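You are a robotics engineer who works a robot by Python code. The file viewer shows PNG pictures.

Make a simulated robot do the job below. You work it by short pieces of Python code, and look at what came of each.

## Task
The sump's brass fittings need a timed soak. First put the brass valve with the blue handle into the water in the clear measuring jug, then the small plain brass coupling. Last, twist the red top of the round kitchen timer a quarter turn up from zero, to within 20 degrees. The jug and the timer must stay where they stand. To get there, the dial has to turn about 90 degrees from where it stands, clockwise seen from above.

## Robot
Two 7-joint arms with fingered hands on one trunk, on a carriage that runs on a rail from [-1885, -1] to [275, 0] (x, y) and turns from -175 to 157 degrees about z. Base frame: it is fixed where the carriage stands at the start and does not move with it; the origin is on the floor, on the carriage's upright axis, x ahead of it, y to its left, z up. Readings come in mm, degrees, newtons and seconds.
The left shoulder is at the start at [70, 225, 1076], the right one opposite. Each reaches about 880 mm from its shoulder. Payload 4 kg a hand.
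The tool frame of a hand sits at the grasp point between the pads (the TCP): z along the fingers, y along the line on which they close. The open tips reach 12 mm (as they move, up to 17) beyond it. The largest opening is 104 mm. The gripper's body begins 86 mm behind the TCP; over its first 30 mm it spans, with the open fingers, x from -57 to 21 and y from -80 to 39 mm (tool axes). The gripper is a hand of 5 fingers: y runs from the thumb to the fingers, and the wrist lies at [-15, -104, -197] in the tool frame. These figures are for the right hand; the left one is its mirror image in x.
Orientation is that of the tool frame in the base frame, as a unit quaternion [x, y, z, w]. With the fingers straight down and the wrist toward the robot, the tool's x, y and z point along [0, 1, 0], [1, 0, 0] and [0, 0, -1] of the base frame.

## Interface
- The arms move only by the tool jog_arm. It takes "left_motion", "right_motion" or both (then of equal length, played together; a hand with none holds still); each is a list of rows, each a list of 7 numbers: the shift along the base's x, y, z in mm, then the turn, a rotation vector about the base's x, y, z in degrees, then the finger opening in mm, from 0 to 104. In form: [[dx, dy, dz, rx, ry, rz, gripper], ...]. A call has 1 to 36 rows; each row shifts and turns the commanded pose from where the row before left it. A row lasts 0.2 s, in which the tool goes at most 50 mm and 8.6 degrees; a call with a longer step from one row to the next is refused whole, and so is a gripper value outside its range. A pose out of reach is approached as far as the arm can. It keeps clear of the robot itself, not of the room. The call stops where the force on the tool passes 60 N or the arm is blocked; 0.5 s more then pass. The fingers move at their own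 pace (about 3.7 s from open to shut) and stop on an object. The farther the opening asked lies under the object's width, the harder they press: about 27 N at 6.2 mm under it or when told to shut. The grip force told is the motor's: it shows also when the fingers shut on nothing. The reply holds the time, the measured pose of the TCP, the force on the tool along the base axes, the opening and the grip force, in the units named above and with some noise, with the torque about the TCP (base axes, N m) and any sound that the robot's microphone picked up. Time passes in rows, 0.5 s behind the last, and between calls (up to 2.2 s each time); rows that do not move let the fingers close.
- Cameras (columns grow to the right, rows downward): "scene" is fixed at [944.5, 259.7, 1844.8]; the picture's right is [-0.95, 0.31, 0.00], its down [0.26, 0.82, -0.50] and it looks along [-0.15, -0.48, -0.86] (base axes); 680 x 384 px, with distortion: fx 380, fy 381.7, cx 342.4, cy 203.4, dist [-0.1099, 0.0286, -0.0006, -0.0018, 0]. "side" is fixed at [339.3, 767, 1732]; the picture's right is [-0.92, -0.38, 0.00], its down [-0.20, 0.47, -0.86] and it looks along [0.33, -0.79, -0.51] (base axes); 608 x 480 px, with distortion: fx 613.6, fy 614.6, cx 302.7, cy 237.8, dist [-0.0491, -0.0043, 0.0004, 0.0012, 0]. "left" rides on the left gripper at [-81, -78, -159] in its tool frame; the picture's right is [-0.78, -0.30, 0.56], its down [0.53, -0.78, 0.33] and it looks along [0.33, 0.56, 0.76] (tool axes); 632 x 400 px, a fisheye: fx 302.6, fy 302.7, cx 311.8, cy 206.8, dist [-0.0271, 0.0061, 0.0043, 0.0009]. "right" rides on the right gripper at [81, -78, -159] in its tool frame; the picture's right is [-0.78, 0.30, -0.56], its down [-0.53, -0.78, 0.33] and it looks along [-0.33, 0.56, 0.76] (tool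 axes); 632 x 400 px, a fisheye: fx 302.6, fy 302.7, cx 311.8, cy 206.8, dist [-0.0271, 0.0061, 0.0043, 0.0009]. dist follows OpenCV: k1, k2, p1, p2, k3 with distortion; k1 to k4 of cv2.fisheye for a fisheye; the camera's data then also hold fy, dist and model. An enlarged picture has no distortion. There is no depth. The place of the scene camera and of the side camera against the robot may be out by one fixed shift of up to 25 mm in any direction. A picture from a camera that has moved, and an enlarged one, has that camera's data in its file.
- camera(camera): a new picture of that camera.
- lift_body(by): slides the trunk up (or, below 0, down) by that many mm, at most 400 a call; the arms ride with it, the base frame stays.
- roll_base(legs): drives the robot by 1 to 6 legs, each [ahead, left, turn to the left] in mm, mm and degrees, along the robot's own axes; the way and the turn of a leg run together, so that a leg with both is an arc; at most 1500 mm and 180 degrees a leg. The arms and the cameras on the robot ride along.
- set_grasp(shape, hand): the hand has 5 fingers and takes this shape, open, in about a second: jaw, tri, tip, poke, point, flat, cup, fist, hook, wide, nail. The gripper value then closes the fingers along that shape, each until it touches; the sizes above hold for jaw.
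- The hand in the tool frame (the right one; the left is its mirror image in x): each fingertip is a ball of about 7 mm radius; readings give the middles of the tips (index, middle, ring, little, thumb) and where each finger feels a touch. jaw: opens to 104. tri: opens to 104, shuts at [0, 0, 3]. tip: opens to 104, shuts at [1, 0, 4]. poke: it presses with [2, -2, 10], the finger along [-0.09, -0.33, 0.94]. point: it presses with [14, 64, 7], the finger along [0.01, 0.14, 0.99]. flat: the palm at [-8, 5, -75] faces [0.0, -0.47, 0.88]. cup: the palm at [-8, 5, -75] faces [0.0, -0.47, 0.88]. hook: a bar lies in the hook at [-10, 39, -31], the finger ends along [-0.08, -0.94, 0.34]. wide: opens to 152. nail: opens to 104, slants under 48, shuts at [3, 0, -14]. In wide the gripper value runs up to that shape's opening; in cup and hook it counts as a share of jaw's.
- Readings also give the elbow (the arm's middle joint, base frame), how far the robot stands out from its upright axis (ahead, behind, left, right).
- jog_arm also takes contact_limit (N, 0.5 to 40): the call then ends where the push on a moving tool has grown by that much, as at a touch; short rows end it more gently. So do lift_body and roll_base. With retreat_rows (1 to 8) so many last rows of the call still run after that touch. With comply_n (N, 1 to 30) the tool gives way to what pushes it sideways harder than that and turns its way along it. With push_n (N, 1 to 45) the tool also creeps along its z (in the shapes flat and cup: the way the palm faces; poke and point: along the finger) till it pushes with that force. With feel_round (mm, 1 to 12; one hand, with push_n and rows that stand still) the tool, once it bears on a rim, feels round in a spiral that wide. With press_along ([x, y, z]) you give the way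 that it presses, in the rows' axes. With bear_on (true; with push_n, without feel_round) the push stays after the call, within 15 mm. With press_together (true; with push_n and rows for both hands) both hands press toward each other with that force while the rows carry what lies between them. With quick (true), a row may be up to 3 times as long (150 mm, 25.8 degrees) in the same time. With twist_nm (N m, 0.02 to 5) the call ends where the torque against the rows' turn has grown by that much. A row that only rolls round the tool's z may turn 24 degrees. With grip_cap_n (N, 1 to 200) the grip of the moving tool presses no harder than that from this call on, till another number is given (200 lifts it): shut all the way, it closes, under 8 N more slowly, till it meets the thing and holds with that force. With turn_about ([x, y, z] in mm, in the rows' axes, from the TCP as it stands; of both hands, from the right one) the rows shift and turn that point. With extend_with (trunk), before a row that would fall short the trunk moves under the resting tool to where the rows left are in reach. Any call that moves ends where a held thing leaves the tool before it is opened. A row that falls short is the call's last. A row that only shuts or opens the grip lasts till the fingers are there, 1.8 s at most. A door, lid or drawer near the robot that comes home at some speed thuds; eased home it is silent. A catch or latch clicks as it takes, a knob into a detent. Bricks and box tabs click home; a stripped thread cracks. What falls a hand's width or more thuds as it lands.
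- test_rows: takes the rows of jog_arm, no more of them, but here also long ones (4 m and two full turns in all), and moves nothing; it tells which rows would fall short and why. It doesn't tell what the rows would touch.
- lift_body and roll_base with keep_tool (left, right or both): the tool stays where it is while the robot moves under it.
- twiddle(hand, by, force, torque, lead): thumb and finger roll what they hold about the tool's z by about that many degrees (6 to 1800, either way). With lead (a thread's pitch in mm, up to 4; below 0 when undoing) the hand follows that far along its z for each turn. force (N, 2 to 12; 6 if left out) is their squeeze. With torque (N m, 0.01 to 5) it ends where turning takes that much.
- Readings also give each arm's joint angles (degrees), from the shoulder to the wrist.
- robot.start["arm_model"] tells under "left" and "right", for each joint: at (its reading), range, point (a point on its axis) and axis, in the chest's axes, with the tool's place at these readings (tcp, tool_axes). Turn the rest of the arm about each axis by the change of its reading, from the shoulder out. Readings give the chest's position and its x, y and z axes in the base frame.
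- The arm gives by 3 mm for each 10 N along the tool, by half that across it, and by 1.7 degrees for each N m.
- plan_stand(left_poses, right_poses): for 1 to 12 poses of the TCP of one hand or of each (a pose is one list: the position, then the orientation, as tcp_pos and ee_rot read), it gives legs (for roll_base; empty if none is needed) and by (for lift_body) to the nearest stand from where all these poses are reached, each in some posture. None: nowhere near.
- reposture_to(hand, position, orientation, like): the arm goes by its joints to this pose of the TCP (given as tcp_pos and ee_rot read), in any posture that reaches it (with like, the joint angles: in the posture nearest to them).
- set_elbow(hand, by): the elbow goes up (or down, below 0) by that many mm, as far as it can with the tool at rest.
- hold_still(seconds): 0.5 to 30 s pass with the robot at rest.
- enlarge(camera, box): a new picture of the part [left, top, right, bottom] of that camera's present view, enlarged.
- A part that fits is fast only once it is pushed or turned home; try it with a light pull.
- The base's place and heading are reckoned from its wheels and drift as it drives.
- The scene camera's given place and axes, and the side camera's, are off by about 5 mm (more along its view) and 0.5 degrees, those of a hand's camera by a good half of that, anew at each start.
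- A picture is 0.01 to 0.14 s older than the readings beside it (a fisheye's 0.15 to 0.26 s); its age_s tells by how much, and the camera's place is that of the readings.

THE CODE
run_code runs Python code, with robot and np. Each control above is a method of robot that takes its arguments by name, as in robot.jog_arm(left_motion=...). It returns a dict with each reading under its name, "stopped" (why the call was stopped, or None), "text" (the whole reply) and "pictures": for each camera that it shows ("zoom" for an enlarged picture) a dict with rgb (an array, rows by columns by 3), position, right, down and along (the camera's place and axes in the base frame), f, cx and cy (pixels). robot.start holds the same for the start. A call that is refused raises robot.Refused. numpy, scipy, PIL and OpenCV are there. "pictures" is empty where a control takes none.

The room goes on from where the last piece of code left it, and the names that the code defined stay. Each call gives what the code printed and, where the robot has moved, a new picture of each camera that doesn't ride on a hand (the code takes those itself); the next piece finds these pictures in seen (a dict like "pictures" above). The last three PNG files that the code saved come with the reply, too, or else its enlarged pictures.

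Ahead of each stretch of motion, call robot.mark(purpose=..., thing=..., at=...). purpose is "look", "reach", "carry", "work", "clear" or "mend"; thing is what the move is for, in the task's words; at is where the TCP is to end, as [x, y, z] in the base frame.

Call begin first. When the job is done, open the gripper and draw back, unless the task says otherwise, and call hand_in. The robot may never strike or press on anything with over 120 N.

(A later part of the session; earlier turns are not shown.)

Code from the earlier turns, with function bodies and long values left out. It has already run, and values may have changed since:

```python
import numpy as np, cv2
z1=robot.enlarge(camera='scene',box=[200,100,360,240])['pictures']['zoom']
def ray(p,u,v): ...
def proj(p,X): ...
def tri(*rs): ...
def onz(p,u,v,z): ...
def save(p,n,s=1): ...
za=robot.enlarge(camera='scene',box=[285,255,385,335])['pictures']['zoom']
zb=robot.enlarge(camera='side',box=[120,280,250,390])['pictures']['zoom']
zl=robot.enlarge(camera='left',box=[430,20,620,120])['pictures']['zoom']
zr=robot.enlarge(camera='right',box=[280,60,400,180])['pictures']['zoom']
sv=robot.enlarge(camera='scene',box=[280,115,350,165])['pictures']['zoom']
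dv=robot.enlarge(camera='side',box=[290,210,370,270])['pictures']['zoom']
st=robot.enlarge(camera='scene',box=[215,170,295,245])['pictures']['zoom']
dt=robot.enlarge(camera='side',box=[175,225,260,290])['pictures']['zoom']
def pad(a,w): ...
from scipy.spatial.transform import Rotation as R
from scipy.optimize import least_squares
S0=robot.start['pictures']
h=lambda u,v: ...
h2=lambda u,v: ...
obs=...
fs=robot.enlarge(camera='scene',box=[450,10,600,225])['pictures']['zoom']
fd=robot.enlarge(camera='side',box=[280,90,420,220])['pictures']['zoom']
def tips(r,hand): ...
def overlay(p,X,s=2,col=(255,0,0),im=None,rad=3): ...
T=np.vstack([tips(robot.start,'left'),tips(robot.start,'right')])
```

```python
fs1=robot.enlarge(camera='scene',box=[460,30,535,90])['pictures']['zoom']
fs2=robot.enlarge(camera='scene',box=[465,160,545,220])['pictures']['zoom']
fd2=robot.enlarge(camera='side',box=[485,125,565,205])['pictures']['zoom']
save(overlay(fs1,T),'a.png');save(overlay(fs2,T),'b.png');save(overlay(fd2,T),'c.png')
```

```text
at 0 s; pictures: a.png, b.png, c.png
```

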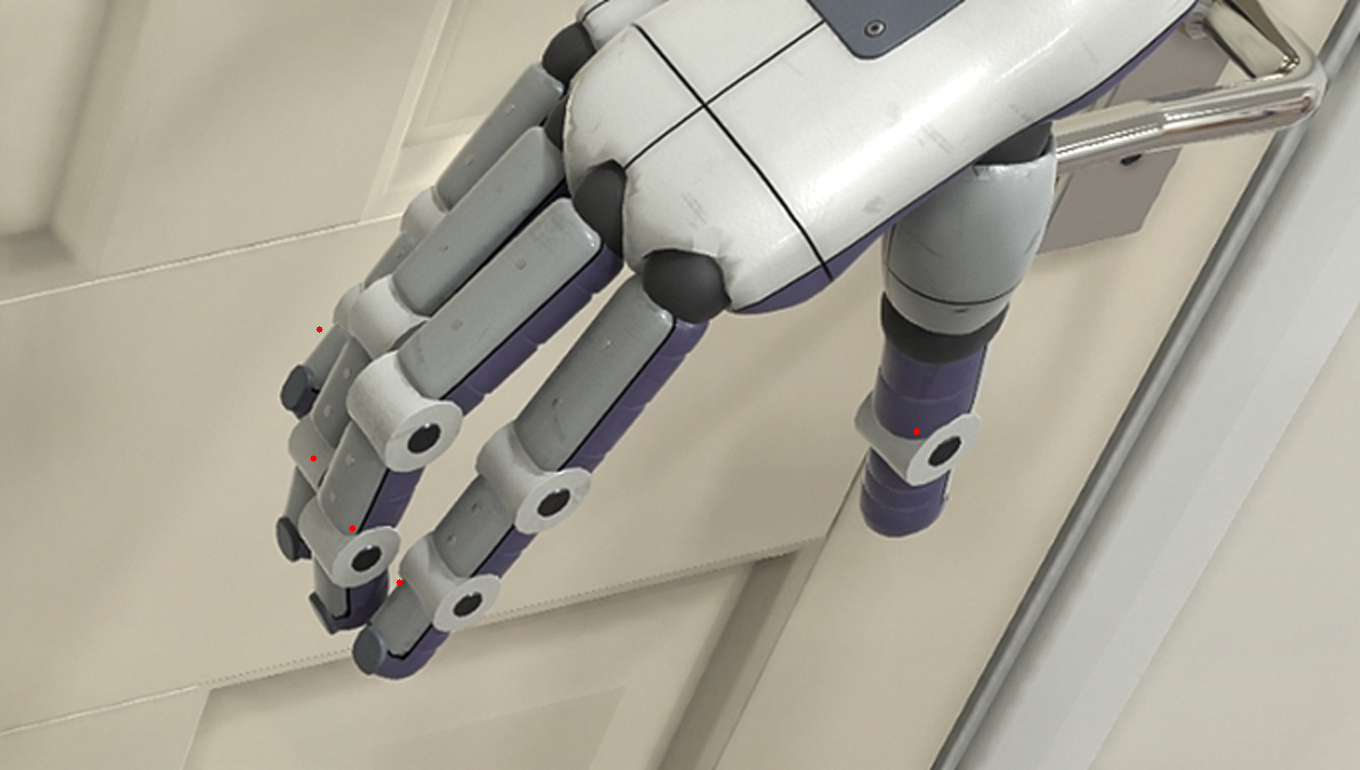

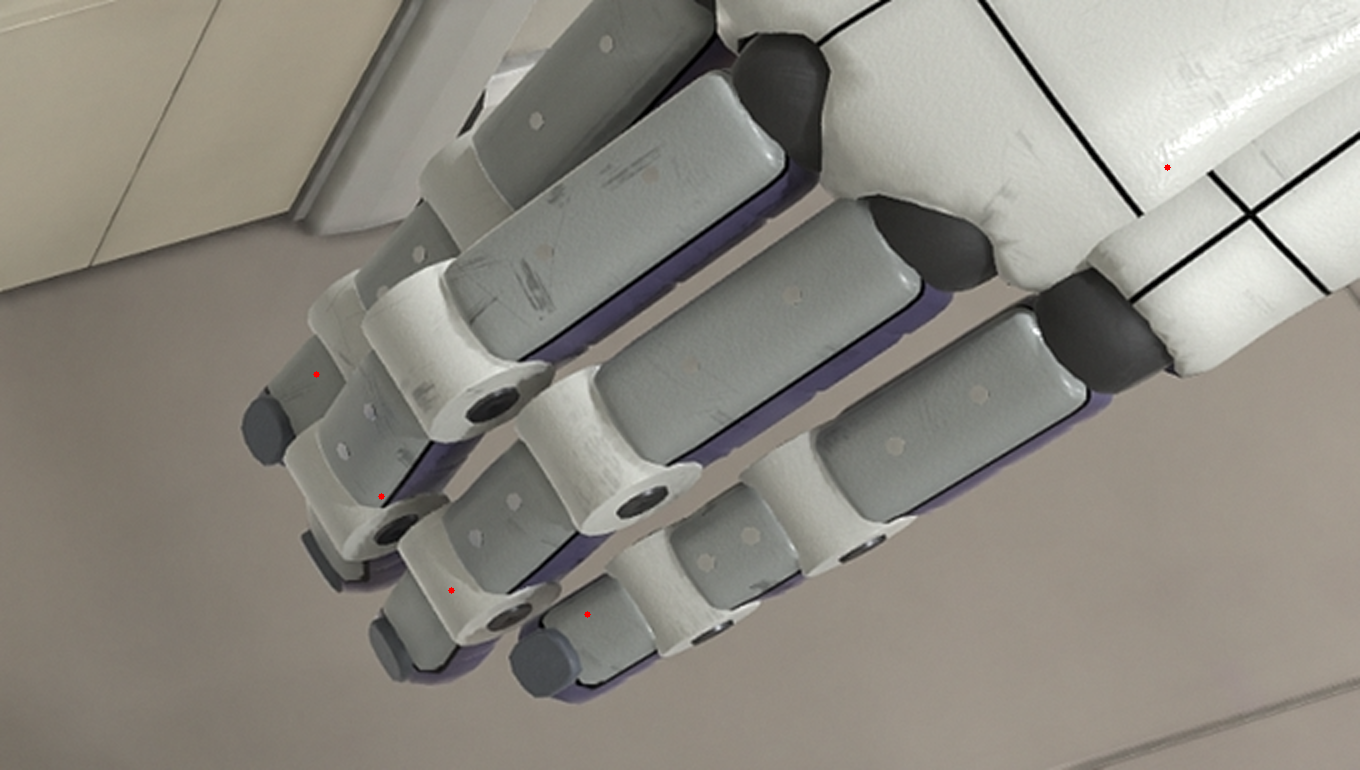

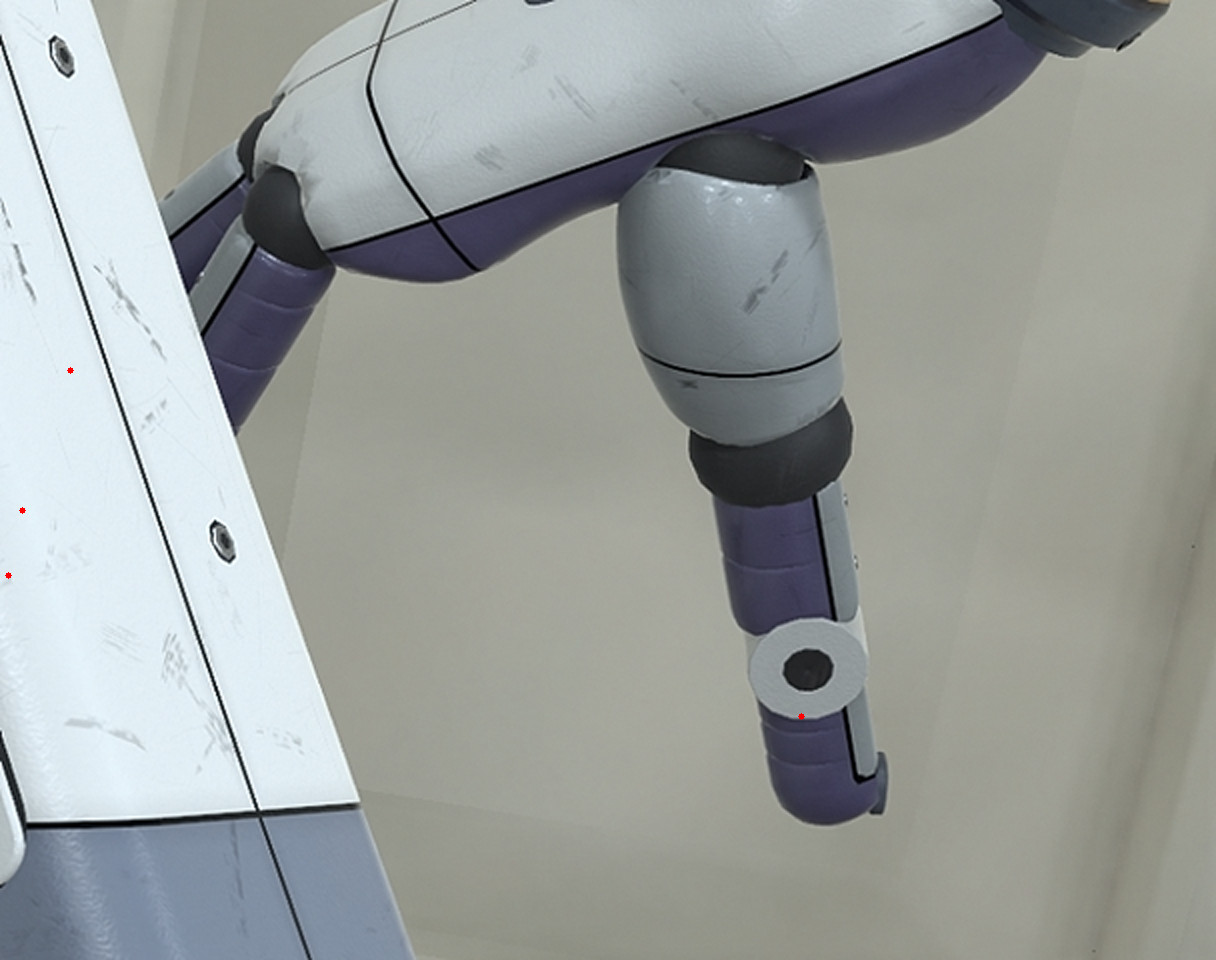

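```python
known=[('side',fd,h(867,842),T[4]),('side',fd,h(226,787),T[2]),('side',fd,h(265,772),T[1]),('side',fd,h(304,731),T[0]),
('side',fd2,h(823,773),T[9]),('scene',fs1,h(901,498),T[9]),('scene',fs1,h(396,646),T[5]),('scene',fs2,h(573,650),T[3]),('scene',fs2,h(440,631),T[2])]
cams=['scene','side','left','right']
def corr(p,c,par):
    i=cams.index(c);t=par[3+6*i:6+6*i];w=par[6+6*i:9+6*i]
    q=dict(p);A=np.array([p['right'],p['down'],p['along']]).T
    q['position']=p['position']+A@t+(par[:3] if i<2 else 0)
    B=A@R.from_rotvec(w,degrees=True).as_matrix()
    q['right'],q['down'],q['along']=B.T
    return q
def bundle(obs,known,flat=('corner','bcorner')):
    names=list(obs)
    def res(x):
        par=x[:27];P=dict(zip(names,x[27:].reshape(-1,3)));r=list(par[:3]/14)
        for i in range(4):
            k=1 if i<2 else .55
            r+=list(par[3+6*i:6+6*i]/(np.array([2.5,2.5,4])*k))+list(par[6+6*i:9+6*i]/(.3*k))
        for n in names:
            for c,p,uv in obs[n]:
                o,d=ray(corr(p,c,par),*uv);r+=list(np.cross(P[n]-o,d)/(1.5 if n in('ttop','htip','bcorner','cloth') else .6))
        for c,p,uv,X in known:
            o,d=ray(corr(p,c,par),*uv);r+=list(np.cross(X-o,d)/1.5)
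        r.append((P[flat[0]][2]-P[flat[1]][2])/1.)
        return np.array(r)
    x0=np.r_[np.zeros(27),np.concatenate([tri(*[ray(p,*uv) for c,p,uv in obs[n]])[0] for n in names])]
    s=least_squares(res,x0)
    return s.x[:27],dict(zip(names,s.x[27:].reshape(-1,3).round(1))),s.cost
np.set_printoptions(suppress=True,precision=2,linewidth=150)
par,P,cost=bundle(obs,known);print(par[:3],par[3:].reshape(4,6),cost);print(P)
C=lambda p,c:corr(p,c,par)
def fitcirc(items,x0,fixz=None):
    def res(x):
        r=[]
        for p,pts in items:
            for uv in pts:
                o,d=ray(p,*uv);z=x[2] if fixz is None else fixz
                X=o+d*(z-o[2])/d[2];r.append(np.hypot(*(X[:2]-x[:2]))-x[3])
        return r
    s=least_squares(res,x0);return s.x.round(1),np.round(s.fun,1)
print('rim',fitcirc([(C(za,'scene'),[(350,47),(300,58),(219,170),(228,220),(280,280),(350,300),(410,286),(478,150),(460,108),(410,62)]),(C(zb,'side'),[(163,140),(330,44),(400,58),(448,110),(430,160),(200,192),(200,83)])],[850,0,1050,60]))
print('water',fitcirc([(C(za,'scene'),[(350,106),(243,215),(457,205),(290,125),(420,131)]),(C(zb,'side'),[(198,260),(330,171),(443,235),(310,328),(250,188),(400,301)])],[850,0,1000,60]))
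print('bottom',fitcirc([(C(za,'scene'),[(345,347),(290,328),(410,326)]),(C(zb,'side'),[(330,460),(260,445),(420,425)])],[850,0,920,60],fixz=P['corner'][2]))
print('timer seam',fitcirc([(C(st,'scene'),[h(770,339),h(835,356),h(900,343),h(945,303)]),(C(dt,'side'),[h2(690,1247),h2(760,1293),h2(850,1306),h2(960,1287),h2(1046,1222)]),(C(zr,'right'),[h(314,335),h(330,390),h(385,452),h(455,479)])],[960,-325,950,30]))
print('timer red/white',fitcirc([(C(st,'scene'),[h(724,245),h(760,305),h(835,329),h(900,309),h(947,232)]),(C(dt,'side'),[h2(678,1145),h2(740,1205),h2(850,1226),h2(960,1204),h2(1045,1125)]),(C(zr,'right'),[h(347,290),h(365,357),h(420,422),h(490,443)])],[960,-325,950,30]))
```

```text
[ 8.26  1.88 13.39] [[-1.62 -0.55 -5.71  0.03  0.19 -0.18]
 [ 1.39  1.79  1.21  0.04  0.01  0.2 ]
 [-0.9  -0.1   1.26 -0.01 -0.04  0.01]
 [ 0.25  0.33  0.63 -0.19 -0.06  0.1 ]] 18.619004250654406
{'vnut': array([ 803.7, -491.1,  964. ]), 'vhole': array([ 826.2, -455.4,  931.2]), 'chole': array([1069.7, -313.1,  928.2]), 'cloth': array([1062.6, -229.3,  918.5]), 'ttop': array([ 973.5, -329.9,  971.5]), 'corner': array([ 771.8, -658.4,  915. ]), 'bcorner': array([1373.2, -658.7,  915.4]), 'htip': array([ 826.1, -456.9,  963.2])}
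rim (array([ 886.5,   23.1, 1058.1,   59. ]), array([ 0.3, -0.2,  0.7,  0.4, -0.4, -0.2,  0.2,  0.8,  0.1,  0. ,  0.7, -0.5, -1.1, -0.1,  0.4, -1.6,  0.5]))
water (array([886.9,  23.7, 993.2,  53. ]), array([ 0.5, -0.7, -0.5,  0.1,  0.4, -0.5, -1.4, -0.5,  0.2,  1.9,  0.4]))
bottom (array([886.9,  22.7, 920. ,  49.8]), array([-0.9,  0.3, -0.6,  1. ,  0.4, -0.2]))
timer seam (array([ 974.3, -328.8,  948.2,   31.3]), array([-0.5, -0.8,  0.5,  0.8,  0.7,  0.4,  0.1, -0.3, -0.6, -0.6,  0. , -0. ,  0.4]))
timer red/white (array([ 974.2, -329.1,  963.2,   30.7]), array([-0.4, -0.9,  0.5,  1. , -0.1,  1.1, -0.3, -0.3, -1.1, -0.7, -0.4, -0. ,  1.4,  0.1]))
at 0 s; pictures: none, as the robot has not moved
```

```python
Cs=lambda p:C(p,'scene');Cd=lambda p:C(p,'side')
a=tri(ray(Cs(st),*h(512,404)),ray(Cd(dt),*h2(338,1166)));b=tri(ray(Cs(st),*h(396,303)),ray(Cd(dt),*h2(330,1017)))
print('coupling ridge',a,b,np.degrees(np.arctan2(*(b[0]-a[0])[1::-1])),np.linalg.norm(b[0]-a[0]))
print('width',np.linalg.norm(onz(Cd(dt),*h2(265,1240),928)-onz(Cd(dt),*h2(421,1236),928)))
a=tri(ray(Cs(sv),*h(605,521)),ray(Cd(dv),*h2(335,1270)));b=tri(ray(Cs(sv),*h(720,220)),ray(Cd(dv),*h2(728,1128)))
print('valve ridge',a,b,np.degrees(np.arctan2(*(a[0]-b[0])[1::-1])),np.linalg.norm(b[0]-a[0]))
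print('valve nut width',onz(Cs(sv),*h(538,535),938),onz(Cs(sv),*h(666,560),938), 'ball',onz(Cs(sv),*h(746,420),931))
ts=robot.enlarge(camera='scene',box=[145,160,260,240])['pictures']['zoom']
td=robot.enlarge(camera='side',box=[120,180,220,270])['pictures']['zoom']
save(np.vstack([ts['rgb'],pad(td['rgb'],680)]),'a.png',2)
R0=R.from_matrix(np.array([[0,1,0],[1,0,0],[0,0,-1.]]).T)
def ori(yaw,lean=0,pitch=0):
    return R.from_euler('z',yaw,degrees=True)*R0*R.from_euler('y',lean,degrees=True)*R.from_euler('x',pitch,degrees=True)
def pose(p,*a): return list(map(float,p))+list(map(float,ori(*a).as_quat()))
ps=[pose([804,-491,931],-32),pose([887,23,1110],25),pose([887,23,1010],25),pose([1084,-335,928],34),pose([974,-329,960],50),pose([974,-329,960],-40)]
r=robot.plan_stand(right_poses=ps);print(r['text'])
```

```text
coupling ridge (array([1070.8, -315.3,  941.4]), [0.4, 0.4]) (array([1095.6, -355.2,  943.6]), [0.6, 0.6]) -58.13682172885531 47.03073463172775
width 26.847718711279605
valve ridge (array([ 824.7, -453.2,  949.7]), [0.6, 0.6]) (array([ 781.1, -522.8,  948.4]), [0.3, 0.3]) 57.93545751555927 82.13896760977701
valve nut width [ 836.5 -463.6  938. ] [ 813.6 -449.7  938. ] ball [ 787.2 -484.9  931. ]
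legs: [[275.2, 0.2, 0.0], [0.0, 0.0, 30.0]]
by: 0.0
at 0 s; pictures: scene, side, a.png
```

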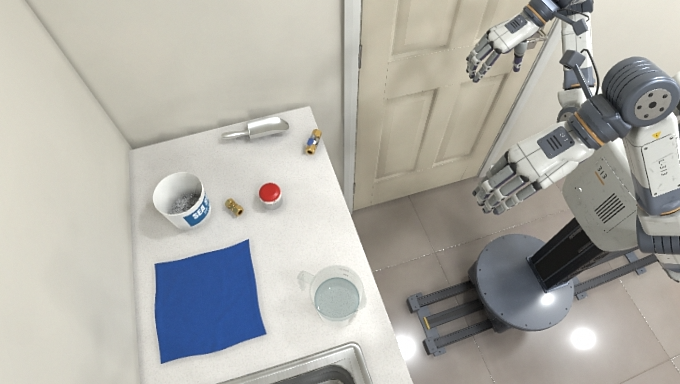

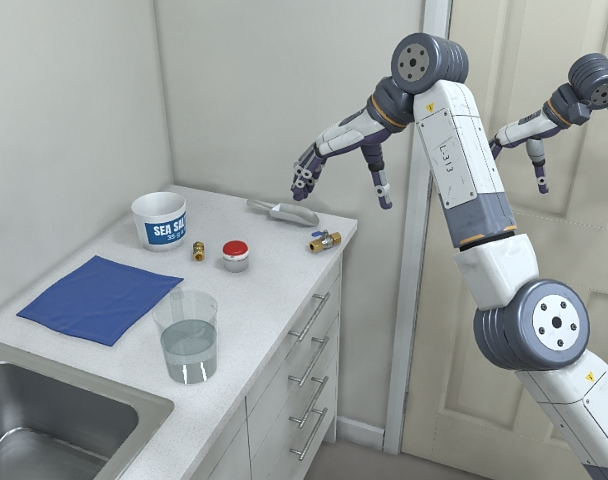

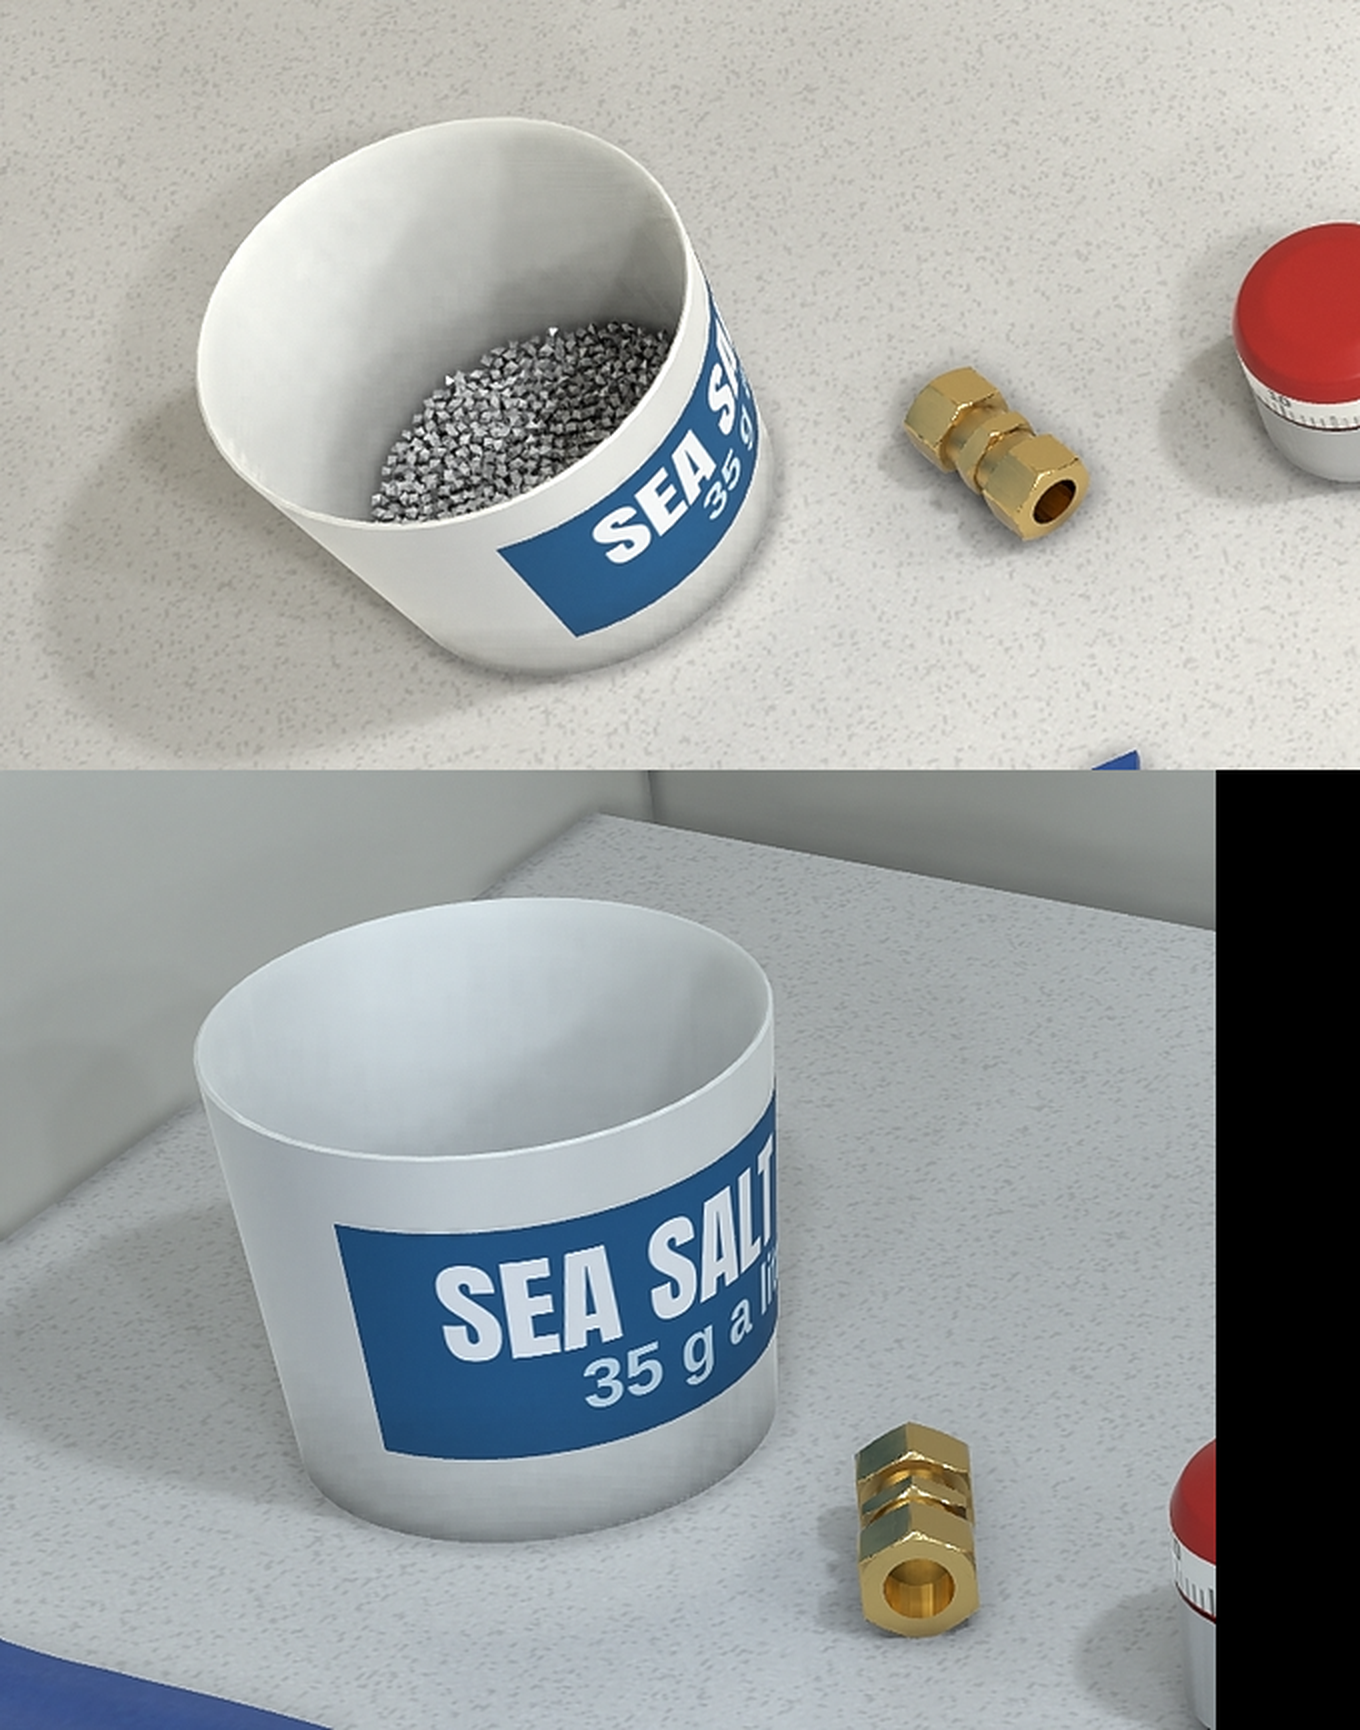

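```python
print('tub rim',fitcirc([(Cs(ts),[h(500,117),h(350,150),h(240,250),h(197,370),h(260,492),h(390,528),h(560,482),h(660,380),h(691,270),h(630,160)]),(Cd(td),[h2(195,1055),h2(300,945),h2(540,898),h2(700,925),h2(773,1005),h2(680,1105),h2(430,1161),h2(260,1128)])],[1200,-340,1020,65]))
AM=robot.start['arm_model']
def fk(hand,q):
    m=AM[hand];Rm=np.eye(3);t=np.zeros(3);pts=[]
    for i in range(7):
        p=np.array(m['point'][i]);a=np.array(m['axis'][i]);a=a/np.linalg.norm(a)
        pts.append(Rm@p+t)
        Q=R.from_rotvec(a*(q[i]-m['at'][i]),degrees=True).as_matrix()
        t=Rm@(p-Q@p)+t;Rm=Rm@Q
    return Rm@np.array(m['tcp'])+t,Rm@np.array(m['tool_axes']).T,np.array(pts)
def ik(hand,p,Rt,q0,base):
    B=R.from_euler('z',base[2],degrees=True);c=np.array([base[0],base[1],base[3]])
    pl=B.inv().apply(np.array(p)-c);Rl=B.inv()*Rt
    rg=np.array(AM[hand]['range'])
    def res(q):
        t,M,_=fk(hand,q)
        return np.r_[t-pl,5*(R.from_matrix(M)*Rl.inv()).as_rotvec(degrees=True),.02*(q-q0)]
    s=least_squares(res,np.clip(q0,rg[:,0]+3.1,rg[:,1]-3.1),bounds=(rg[:,0]+3,rg[:,1]-3))
    return s.x,np.linalg.norm(s.fun[:6]),B.apply(fk(hand,s.x)[2])+c
for base in ([275,0,30,1076],[275,0,25,1076],[275,0,25,1226]):
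    q=np.array(AM['right']['at']);print(base)
    for p,y in [([804,-491,1050],-32),([804,-491,931],-32),([850,-250,1110],0),([887,23,1110],25),([887,23,1010],25),([1084,-335,1080],32),([1084,-335,928],32),([887,23,1110],25),([974,-329,960],60),([974,-329,960],15),([974,-329,960],-30)]:
        q,e,pts=ik('right',p,ori(y),q,base);print(p,y,q.round(),round(e,1),pts[3].round())
```

```text
tub rim (array([1207.2, -362.1, 1024.7,   66.7]), array([ 0.4,  1.2, -1.2, -0.7, -0.2, -0.7,  0.3, -0.5, -0. , -0.3,  0.7,  1.2, -0.3, -0.6,  0.1,  0.1,  0.7, -0.3]))
[275, 0, 30, 1076]
[804, -491, 1050] -32 [ 49. 144. -57. 107.  99. -57.  42.] 0.0 [ 387. -441. 1258.]
[804, -491, 931] -32 [ 53. 139. -74. 114.  80. -45.  56.] 0.0 [ 403. -461. 1228.]
[850, -250, 1110] 0 [ 34. 135. -21. 114. 109. -62.  39.] 0.0 [ 472. -430. 1282.]
[887, 23, 1110] 25 [-12. 144.  21. 104. 118. -50.  41.] 0.0 [ 609. -291. 1346.]
[887, 23, 1010] 25 [-17. 144.  15. 114. 102. -37.  56.] 0.0 [ 634. -278. 1335.]
[1084, -335, 1080] 32 [-38. 117.  35.  37. 130. -73. -37.] 0.1 [ 696. -359. 1198.]
[1084, -335, 928] 32 [-44. 106.  32.  53. 128. -55. -37.] 0.0 [ 683. -398. 1139.]
[887, 23, 1110] 25 [-13. 142.  24. 104. 115. -52.  43.] 0.0 [ 619. -298. 1336.]
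[974, -329, 960] 60 [-13.  86.  34.  71. 108. -84. -49.] 0.0 [ 630. -447. 1061.]
[974, -329, 960] 15 [-14.  75.  46.  93.  71. -84.   5.] 0.0 [ 610. -449.  999.]
[974, -329, 960] -30 [-17.  83.  37. 100.  53. -94.  59.] 0.0 [ 623. -450. 1043.]
[275, 0, 25, 1076]
[804, -491, 1050] -32 [ 41. 141. -50. 107. 101. -53.  44.] 0.0 [ 388. -445. 1277.]
[804, -491, 931] -32 [ 42. 134. -65. 115.  80. -42.  60.] 0.0 [ 411. -467. 1248.]
[850, -250, 1110] 0 [ 23. 135. -12. 113. 111. -58.  40.] 0.0 [ 469. -426. 1302.]
[887, 23, 1110] 25 [-21. 144.  33. 100. 114. -53.  43.] 0.0 [ 619. -299. 1333.]
[887, 23, 1010] 25 [-26. 144.  27. 110. 100. -41.  57.] 0.0 [ 641. -290. 1320.]
[1084, -335, 1080] 32 [-50. 124.  48.  31. 129. -74. -38.] 0.1 [ 698. -354. 1194.]
[1084, -335, 928] 32 [-59. 113.  46.  50. 130. -55. -37.] 0.0 [ 683. -397. 1139.]
[887, 23, 1110] 25 [-25. 139.  41. 100. 108. -59.  45.] 0.0 [ 638. -312. 1311.]
[974, -329, 960] 60 [-35.  98.  40.  69. 124. -74. -53.] 0.0 [ 618. -457. 1117.]
[974, -329, 960] 15 [-31.  88.  47.  91.  82. -70.   9.] 0.0 [ 588. -478. 1069.]
[974, -329, 960] -30 [-35.  96.  44.  98.  62. -83.  66.] 0.0 [ 611. -463. 1107.]
[275, 0, 25, 1226]
[804, -491, 1050] -32 [ 36. 134. -68. 115.  75. -34.  68.] 0.0 [ 432. -461. 1410.]
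[804, -491, 931] -32 [ 45. 120. -86. 113.  46. -34.  88.] 0.0 [ 466. -496. 1334.]
[850, -250, 1110] 0 [ 59. 104. -48. 126.  74. -72.  54.] 0.0 [ 528. -498. 1272.]
[887, 23, 1110] 25 [ 78.  54. -60. 113.  61. -89.  51.] 0.0 [ 736. -327. 1190.]
[887, 23, 1010] 25 [ 67.  56. -65. 114.  51. -78.  55.] 0.0 [ 721. -341. 1153.]
[1084, -335, 1080] 32 [ 72.  67. -44.  49.  83. -75. -31.] 0.0 [ 694. -391. 1193.]
[1084, -335, 928] 32 [ 52.  64. -42.  46.  91. -58. -38.] 0.0 [ 683. -389. 1140.]
[887, 23, 1110] 25 [ 67.  49. -45. 113.  55. -97.  46.] 0.0 [ 738. -305. 1146.]
[974, -329, 960] 60 [ 19.  60.  12.  69.  82. -87. -56.] 0.0 [ 625. -413. 1077.]
[974, -329, 960] 15 [  8.  50.  26.  91.  49. -82.  -7.] 0.0 [ 589. -394. 1018.]
[974, -329, 960] -30 [ 16.  42.  19.  98.  13. -95.  36.] 0.0 [ 608. -347.  990.]
at 0 s; pictures: none, as the robot has not moved
```

```python
def show(r,hand='right'):
    print('stopped',r['stopped'],'t',r['clock'])
    for k in r:
        if k.startswith(hand) or k not in robot.start: print(' ',k,r[k])
robot.mark(purpose='reach',thing='brass valve with the blue handle',at=[804,-491,931])
r=robot.roll_base(legs=[[272,0,0],[0,0,30]])
print(r['stopped'],r['robot x, y, heading'],r['chest position'],r['chest axes'])
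r=robot.set_grasp(shape='tri',hand='right');print(r['text'])
```

```text
None [278.9, 0.2, 29.5] [274.1, -1.1, 1075.1] [[0.868, 0.4966, 0.0002], [-0.4966, 0.868, 0.0006], [0.0001, -0.0006, 1.0]]
clock: 4.5
left_tcp_pos: [766.6, 318.8, 1349.7]
left_ee_rot: [0.502, 0.865, 0.0, 0.001]
left_contact_force: [0.1, 0.0, -0.9]
left_moment: [0.0, 0.0, 0.01]
left_finger_gap: 103.6
left_grip_force: 0.0
left_shape: jaw
left_fingertips: [[-6.2, 58.3, 3.2], [12.0, 59.1, 3.4], [28.2, 59.9, -0.8], [43.3, 57.6, -19.0], [-0.2, -58.8, 1.5]]
left_joint angles: [131.5, -4.8, -57.4, 27.3, 62.6, -108.3, 28.9]
left_elbow: [458.7, 311.1, 1311.0]
right_tcp_pos: [755.9, -77.1, 1256.8]
right_ee_rot: [0.501, 0.865, 0.0, -0.001]
right_contact_force: [-0.3, -0.7, 0.1]
right_moment: [0.01, 0.01, 0.02]
right_finger_gap: 102.2
right_grip_force: 0.0
right_shape: tri
right_fingertips: [[8.2, 58.9, 3.3], [-8.5, 59.1, 3.7], [-24.6, -6.8, -53.6], [-36.2, -8.4, -55.5], [0.1, -59.8, 1.3]]
right_joint angles: [11.9, 130.4, 33.6, 103.4, 125.5, -83.8, 31.9]
right_elbow: [545.0, -395.1, 1304.3]
trunk travel left (down, up): [-571.0, 369.0]
robot x, y, heading: [278.8, 0.2, 29.5]
stands out: [662.0, 2127.0, 1291.0, 558.0]
chest position: [273.0, -0.6, 1076.9]
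chest axes: [[0.8677, 0.4971, 0.0], [-0.4971, 0.8677, 0.0], [0.0, 0.0, 1.0]]
at 4 s; pictures: scene, side
```

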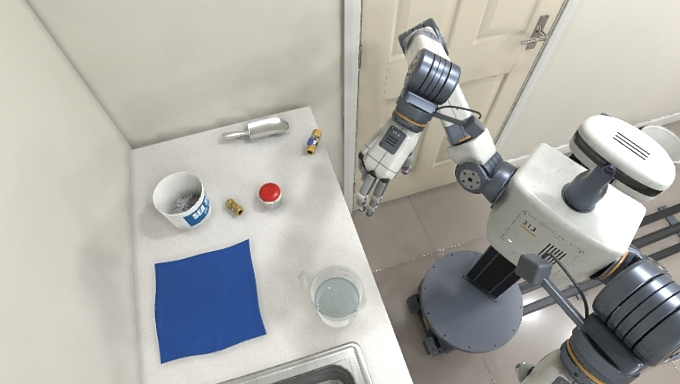

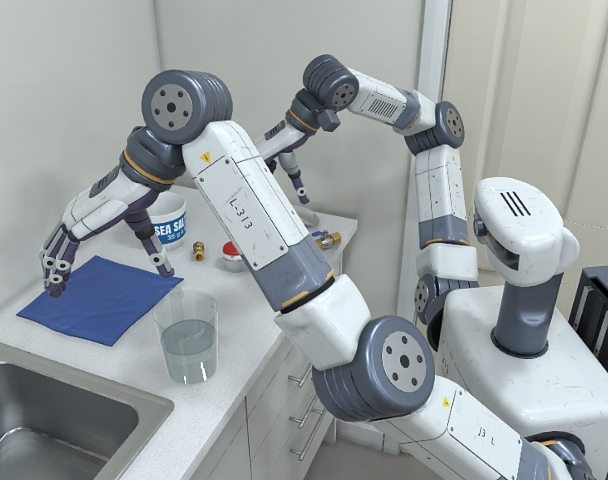

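```python
cur=r
cl=robot.camera(camera='left')['pictures']['left'];rr=robot.camera(camera='right');cr=rr['pictures']['right']
def circ(c,rad,z,n=36):
    a=np.linspace(0,2*np.pi,n,endpoint=False);return np.c_[c[0]+rad*np.cos(a),c[1]+rad*np.sin(a),np.full(n,z)]
JUG=np.array([886.7,23.2])
X=np.vstack([np.array(list(P.values())),circ(JUG,59,1058)])
save(np.vstack([overlay(C(cl,'left'),X,rad=2),overlay(C(cr,'right'),X,rad=2)]),'a.png')
zr2=robot.enlarge(camera='right',box=[360,90,500,250])['pictures']['zoom']
save(overlay(C(zr2,'right'),X,col=(0,255,0)),'b.png')
def smooth_rows(r,wps,hand='right',vmax=42,wmax=7.5,g0=None,corner=40,amax=14):
    # wps: list of (pos, Rotation, opening); rounded corners, eased ends
    from scipy.spatial.transform import Slerp
    from scipy.ndimage import gaussian_filter1d
    ps=[np.array(r[hand+'_tcp_pos'],float)]+[np.array(w[0],float) for w in wps]
    Rs=[R.from_quat(r[hand+'_ee_rot'])]+[w[1] for w in wps]
    gs=[wps[0][2] if g0 is None else g0]+[w[2] for w in wps]
    L=[0]
    for i in range(len(wps)):
        L.append(L[-1]+max(np.linalg.norm(ps[i+1]-ps[i]),np.degrees((Rs[i+1]*Rs[i].inv()).magnitude())*vmax/wmax,1e-3))
    N=max(int(L[-1]),20);s=np.linspace(0,L[-1],N+1)
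    Q=Slerp(L,R.concatenate(Rs))(np.clip(s,0,L[-1]))
    D=np.c_[np.stack([np.interp(s,L,np.array(ps)[:,k]) for k in range(3)],1),(Q*Rs[0].inv()).as_rotvec()]
    E=np.vstack([2*D[0]-D[:0:-1],D,2*D[-1]-D[-2::-1]])
    D=gaussian_filter1d(E,max(corner/2*N/L[-1],.01) if len(wps)>1 else .01,axis=0)[N:2*N+1]
    n=1
    while True:
        v=np.minimum(vmax,amax*np.minimum(np.arange(1,n+1),np.arange(n,0,-1)))
        if v.sum()>=L[-1]:break
        n+=1
    u=np.r_[0,np.cumsum(v)/v.sum()*L[-1]]
    Z=np.stack([np.interp(u,s,D[:,k]) for k in range(6)],1);G=np.interp(u,L,gs)
    rows=[]
    for i in range(n):
        w=(R.from_rotvec(Z[i+1,3:])*R.from_rotvec(Z[i,3:]).inv()).as_rotvec(degrees=True)
        rows.append([round(float(x),3) for x in (*(Z[i+1,:3]-Z[i,:3]),*w,G[i+1])])
    return rows
rows=smooth_rows(cur,[([800,-470,1070],ori(-32),66),([804,-491,1000],ori(-32),62),([804,-491,933],ori(-32),62)],g0=102)
print(len(rows),robot.test_rows(right_motion=rows)['text'])
```

```text
16 every row is in reach
right fingertips at the last pose, as now bent (base frame): [[859.0, -516.0, 929.0], [850.0, -531.0, 929.0], [786.0, -509.0, 985.0], [778.0, -517.0, 988.0], [755.0, -460.0, 930.0]]
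at 4 s; pictures: scene, side, a.png, b.png
```

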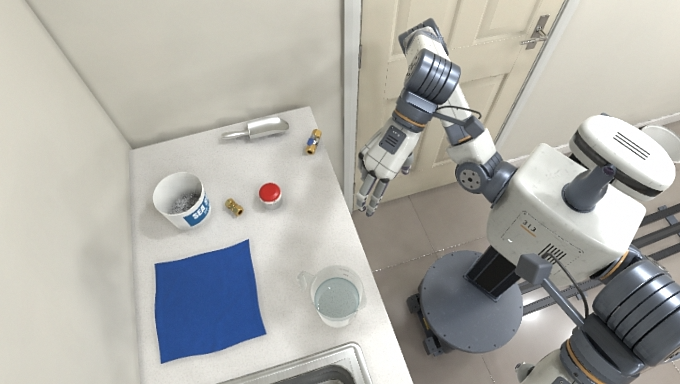

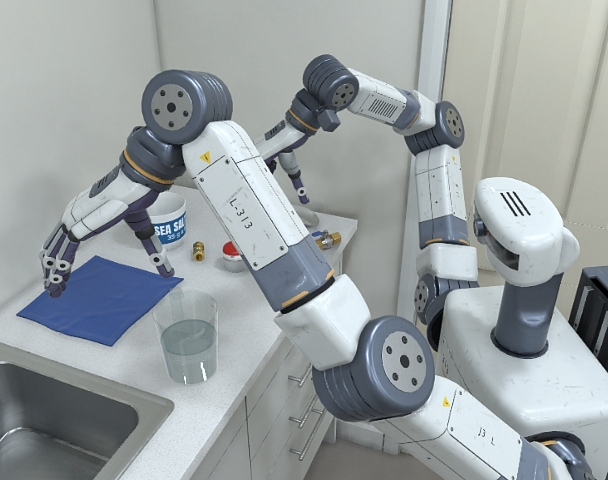

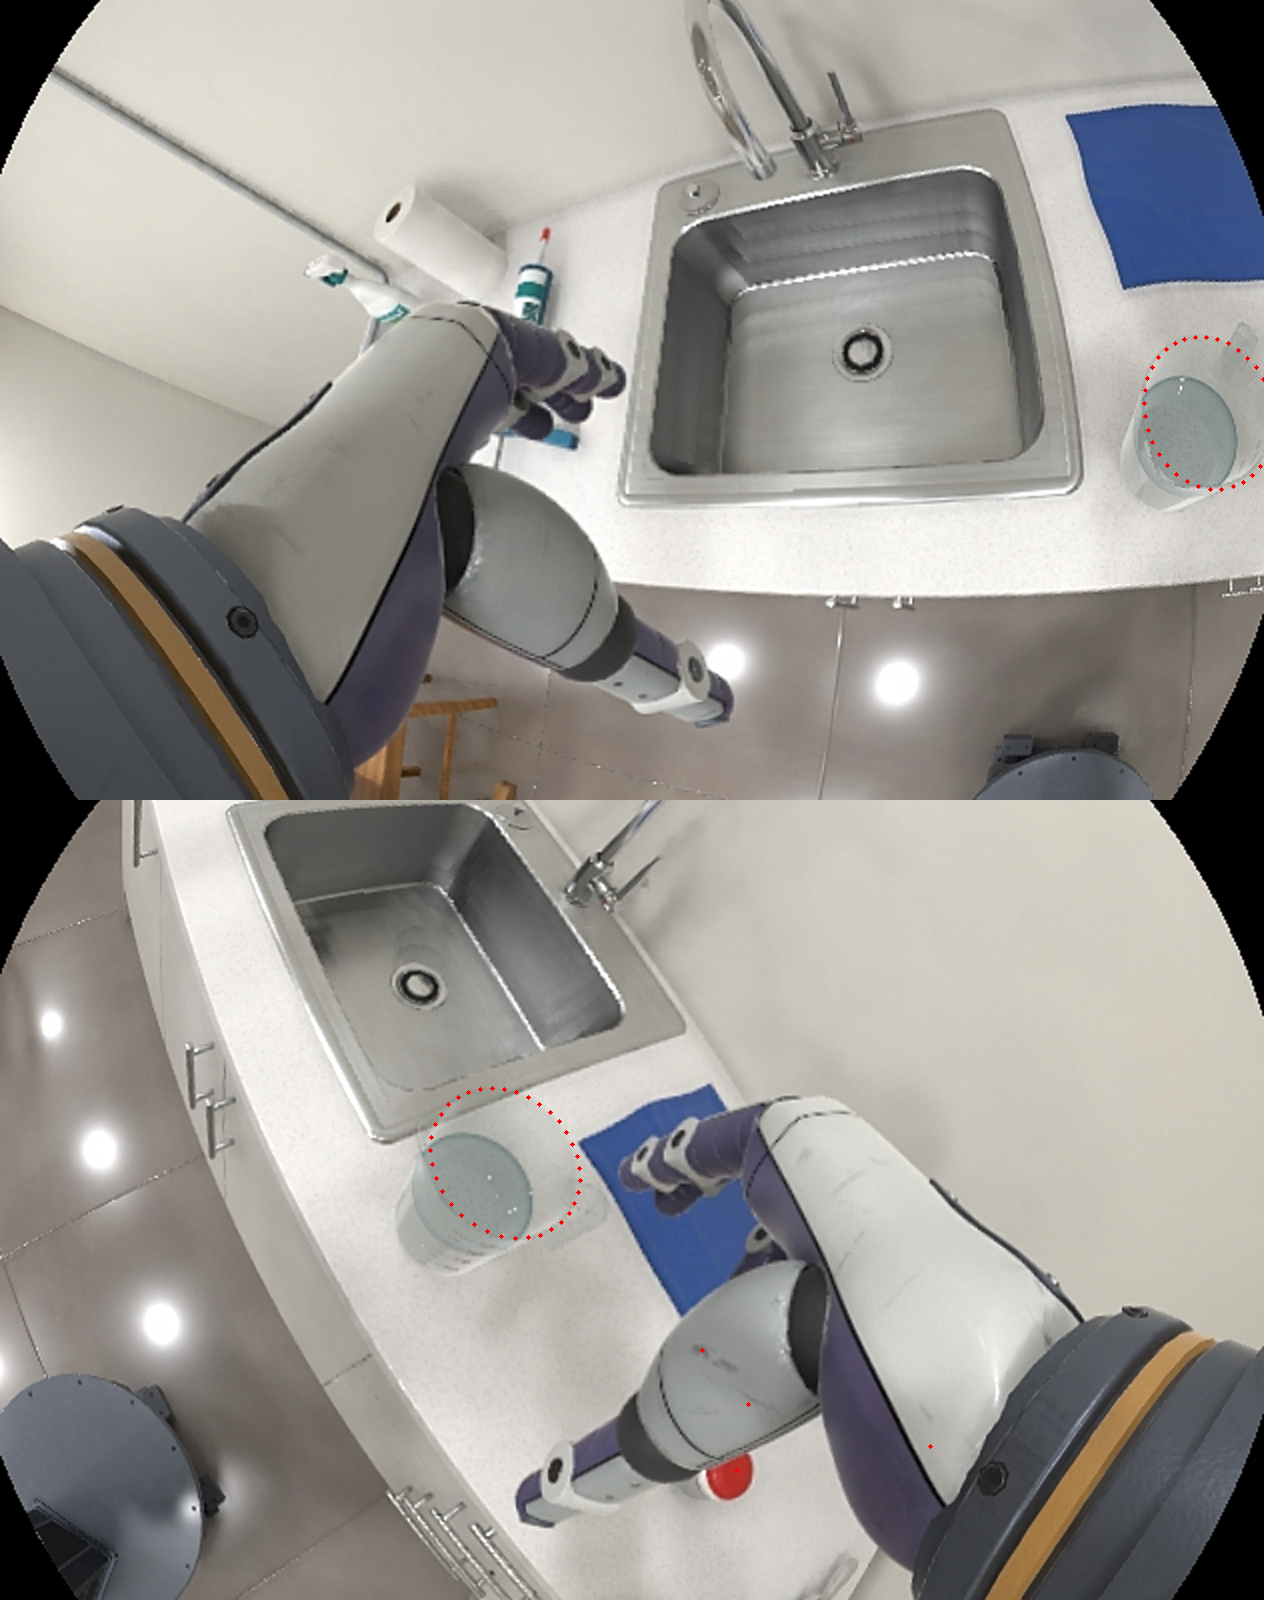

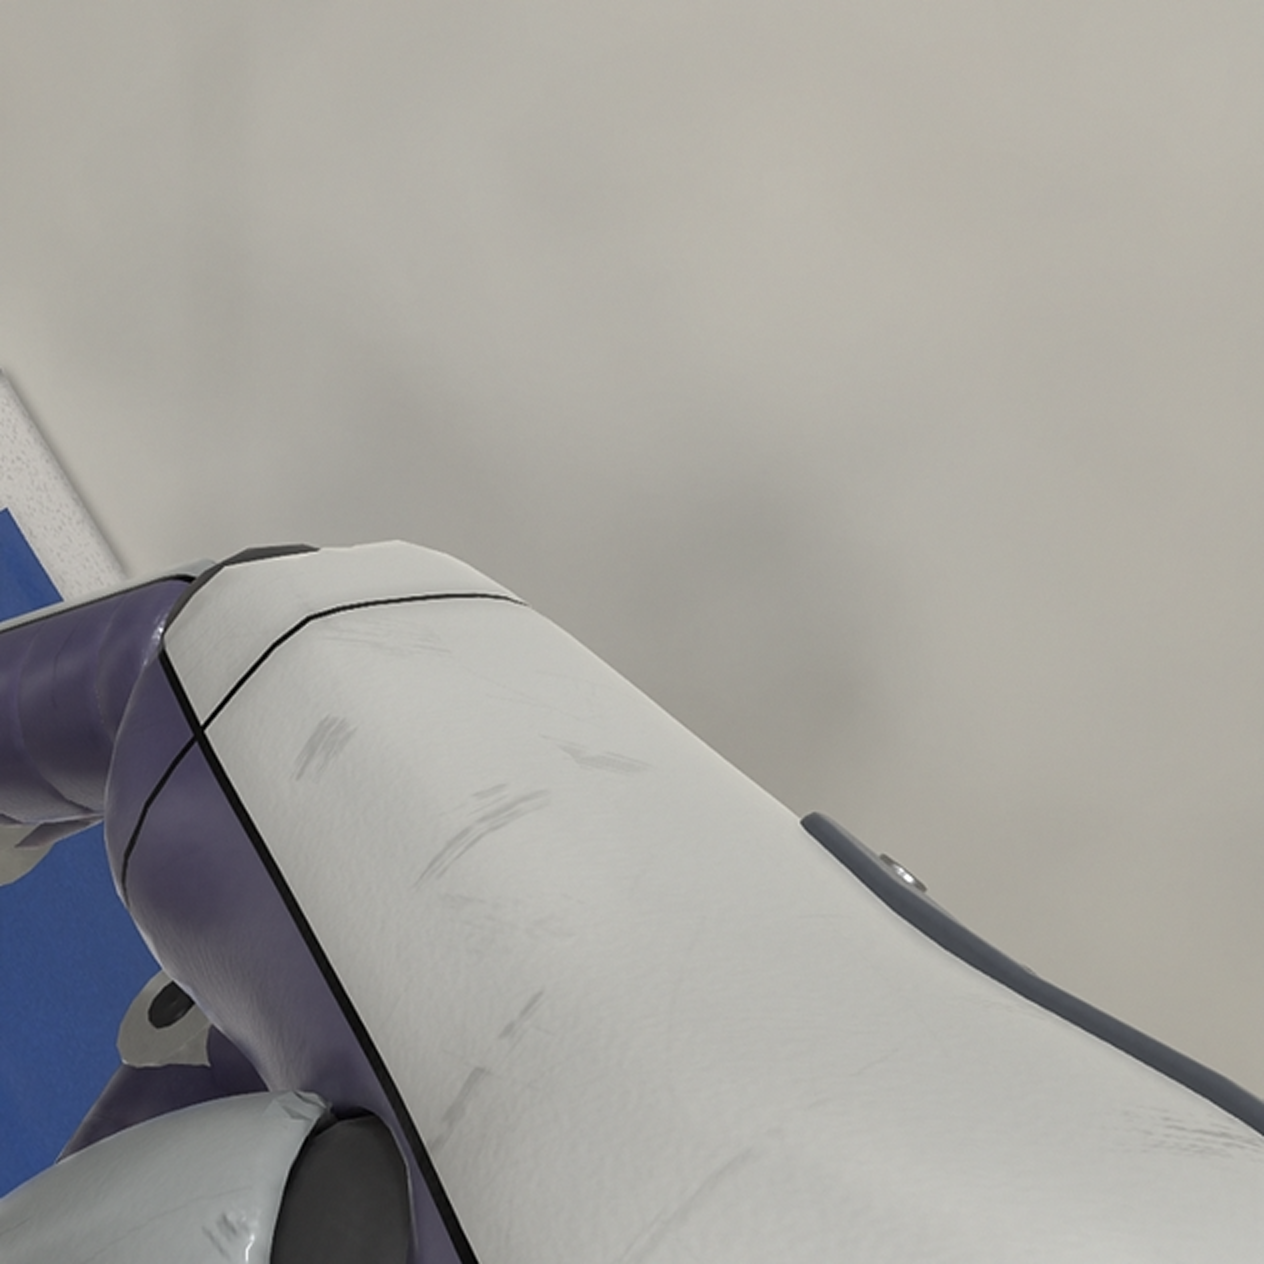

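```python
zj=robot.enlarge(camera='right',box=[190,135,310,245])['pictures']['zoom']
save(overlay(C(zj,'right'),np.vstack([circ(JUG,59,1058),circ(JUG,53,993)]),rad=2),'c.png')
rows=smooth_rows(cur,[([802,-475,1070],ori(-32),66),([804,-491,1000],ori(-32),62)],g0=102)
robot.mark(purpose='reach',thing='brass valve with the blue handle',at=[804,-491,933])
cur=robot.jog_arm(right_motion=rows);show(cur)
cr=robot.camera(camera='right')['pictures']['right']
def zoom_on(cam,X,half):
    p=robot.camera(camera=cam)['pictures'][cam];u,v=proj(C(p,cam),X)[0];H,W=p['rgb'].shape[:2]
    return C(robot.enlarge(camera=cam,box=[int(max(0,u-half)),int(max(0,v-half)),int(min(W,u+half)),int(min(H,v+half))])['pictures']['zoom'],cam)
zv=zoom_on('right',[804,-491,940],80)
save(overlay(zv,np.vstack([P['vnut'],P['vhole'],P['htip'],tips(cur,'right')])),'a.png')
zs=zoom_on('scene',[804,-491,980],35)
save(overlay(zs,np.vstack([P['vnut'],P['vhole'],P['htip'],tips(cur,'right')])),'b.png')
```

```text
stopped None t 8.0
  right_tcp_pos [805.5, -490.4, 1000.3]
  right_ee_rot [0.874, 0.486, 0.002, 0.001]
  right_contact_force [-0.2, 0.4, -0.3]
  right_moment [0.02, 0.0, 0.01]
  right_finger_gap 61.3
  right_grip_force 0.0
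  right_shape tri
  right_fingertips [[8.8, 36.8, 4.4], [-9.7, 38.0, 3.4], [-25.6, -7.4, -54.6], [-36.1, -6.9, -61.8], [0.4, -37.9, 3.5]]
  right_joint angles [77.7, 132.1, -65.4, 110.8, 77.8, -73.9, 44.6]
  right_elbow [397.8, -491.7, 1132.0]
  right joints allow a turn about the tool's z of [170.0, -180.0]
at 8 s; pictures: scene, side, c.png, a.png, b.png
```

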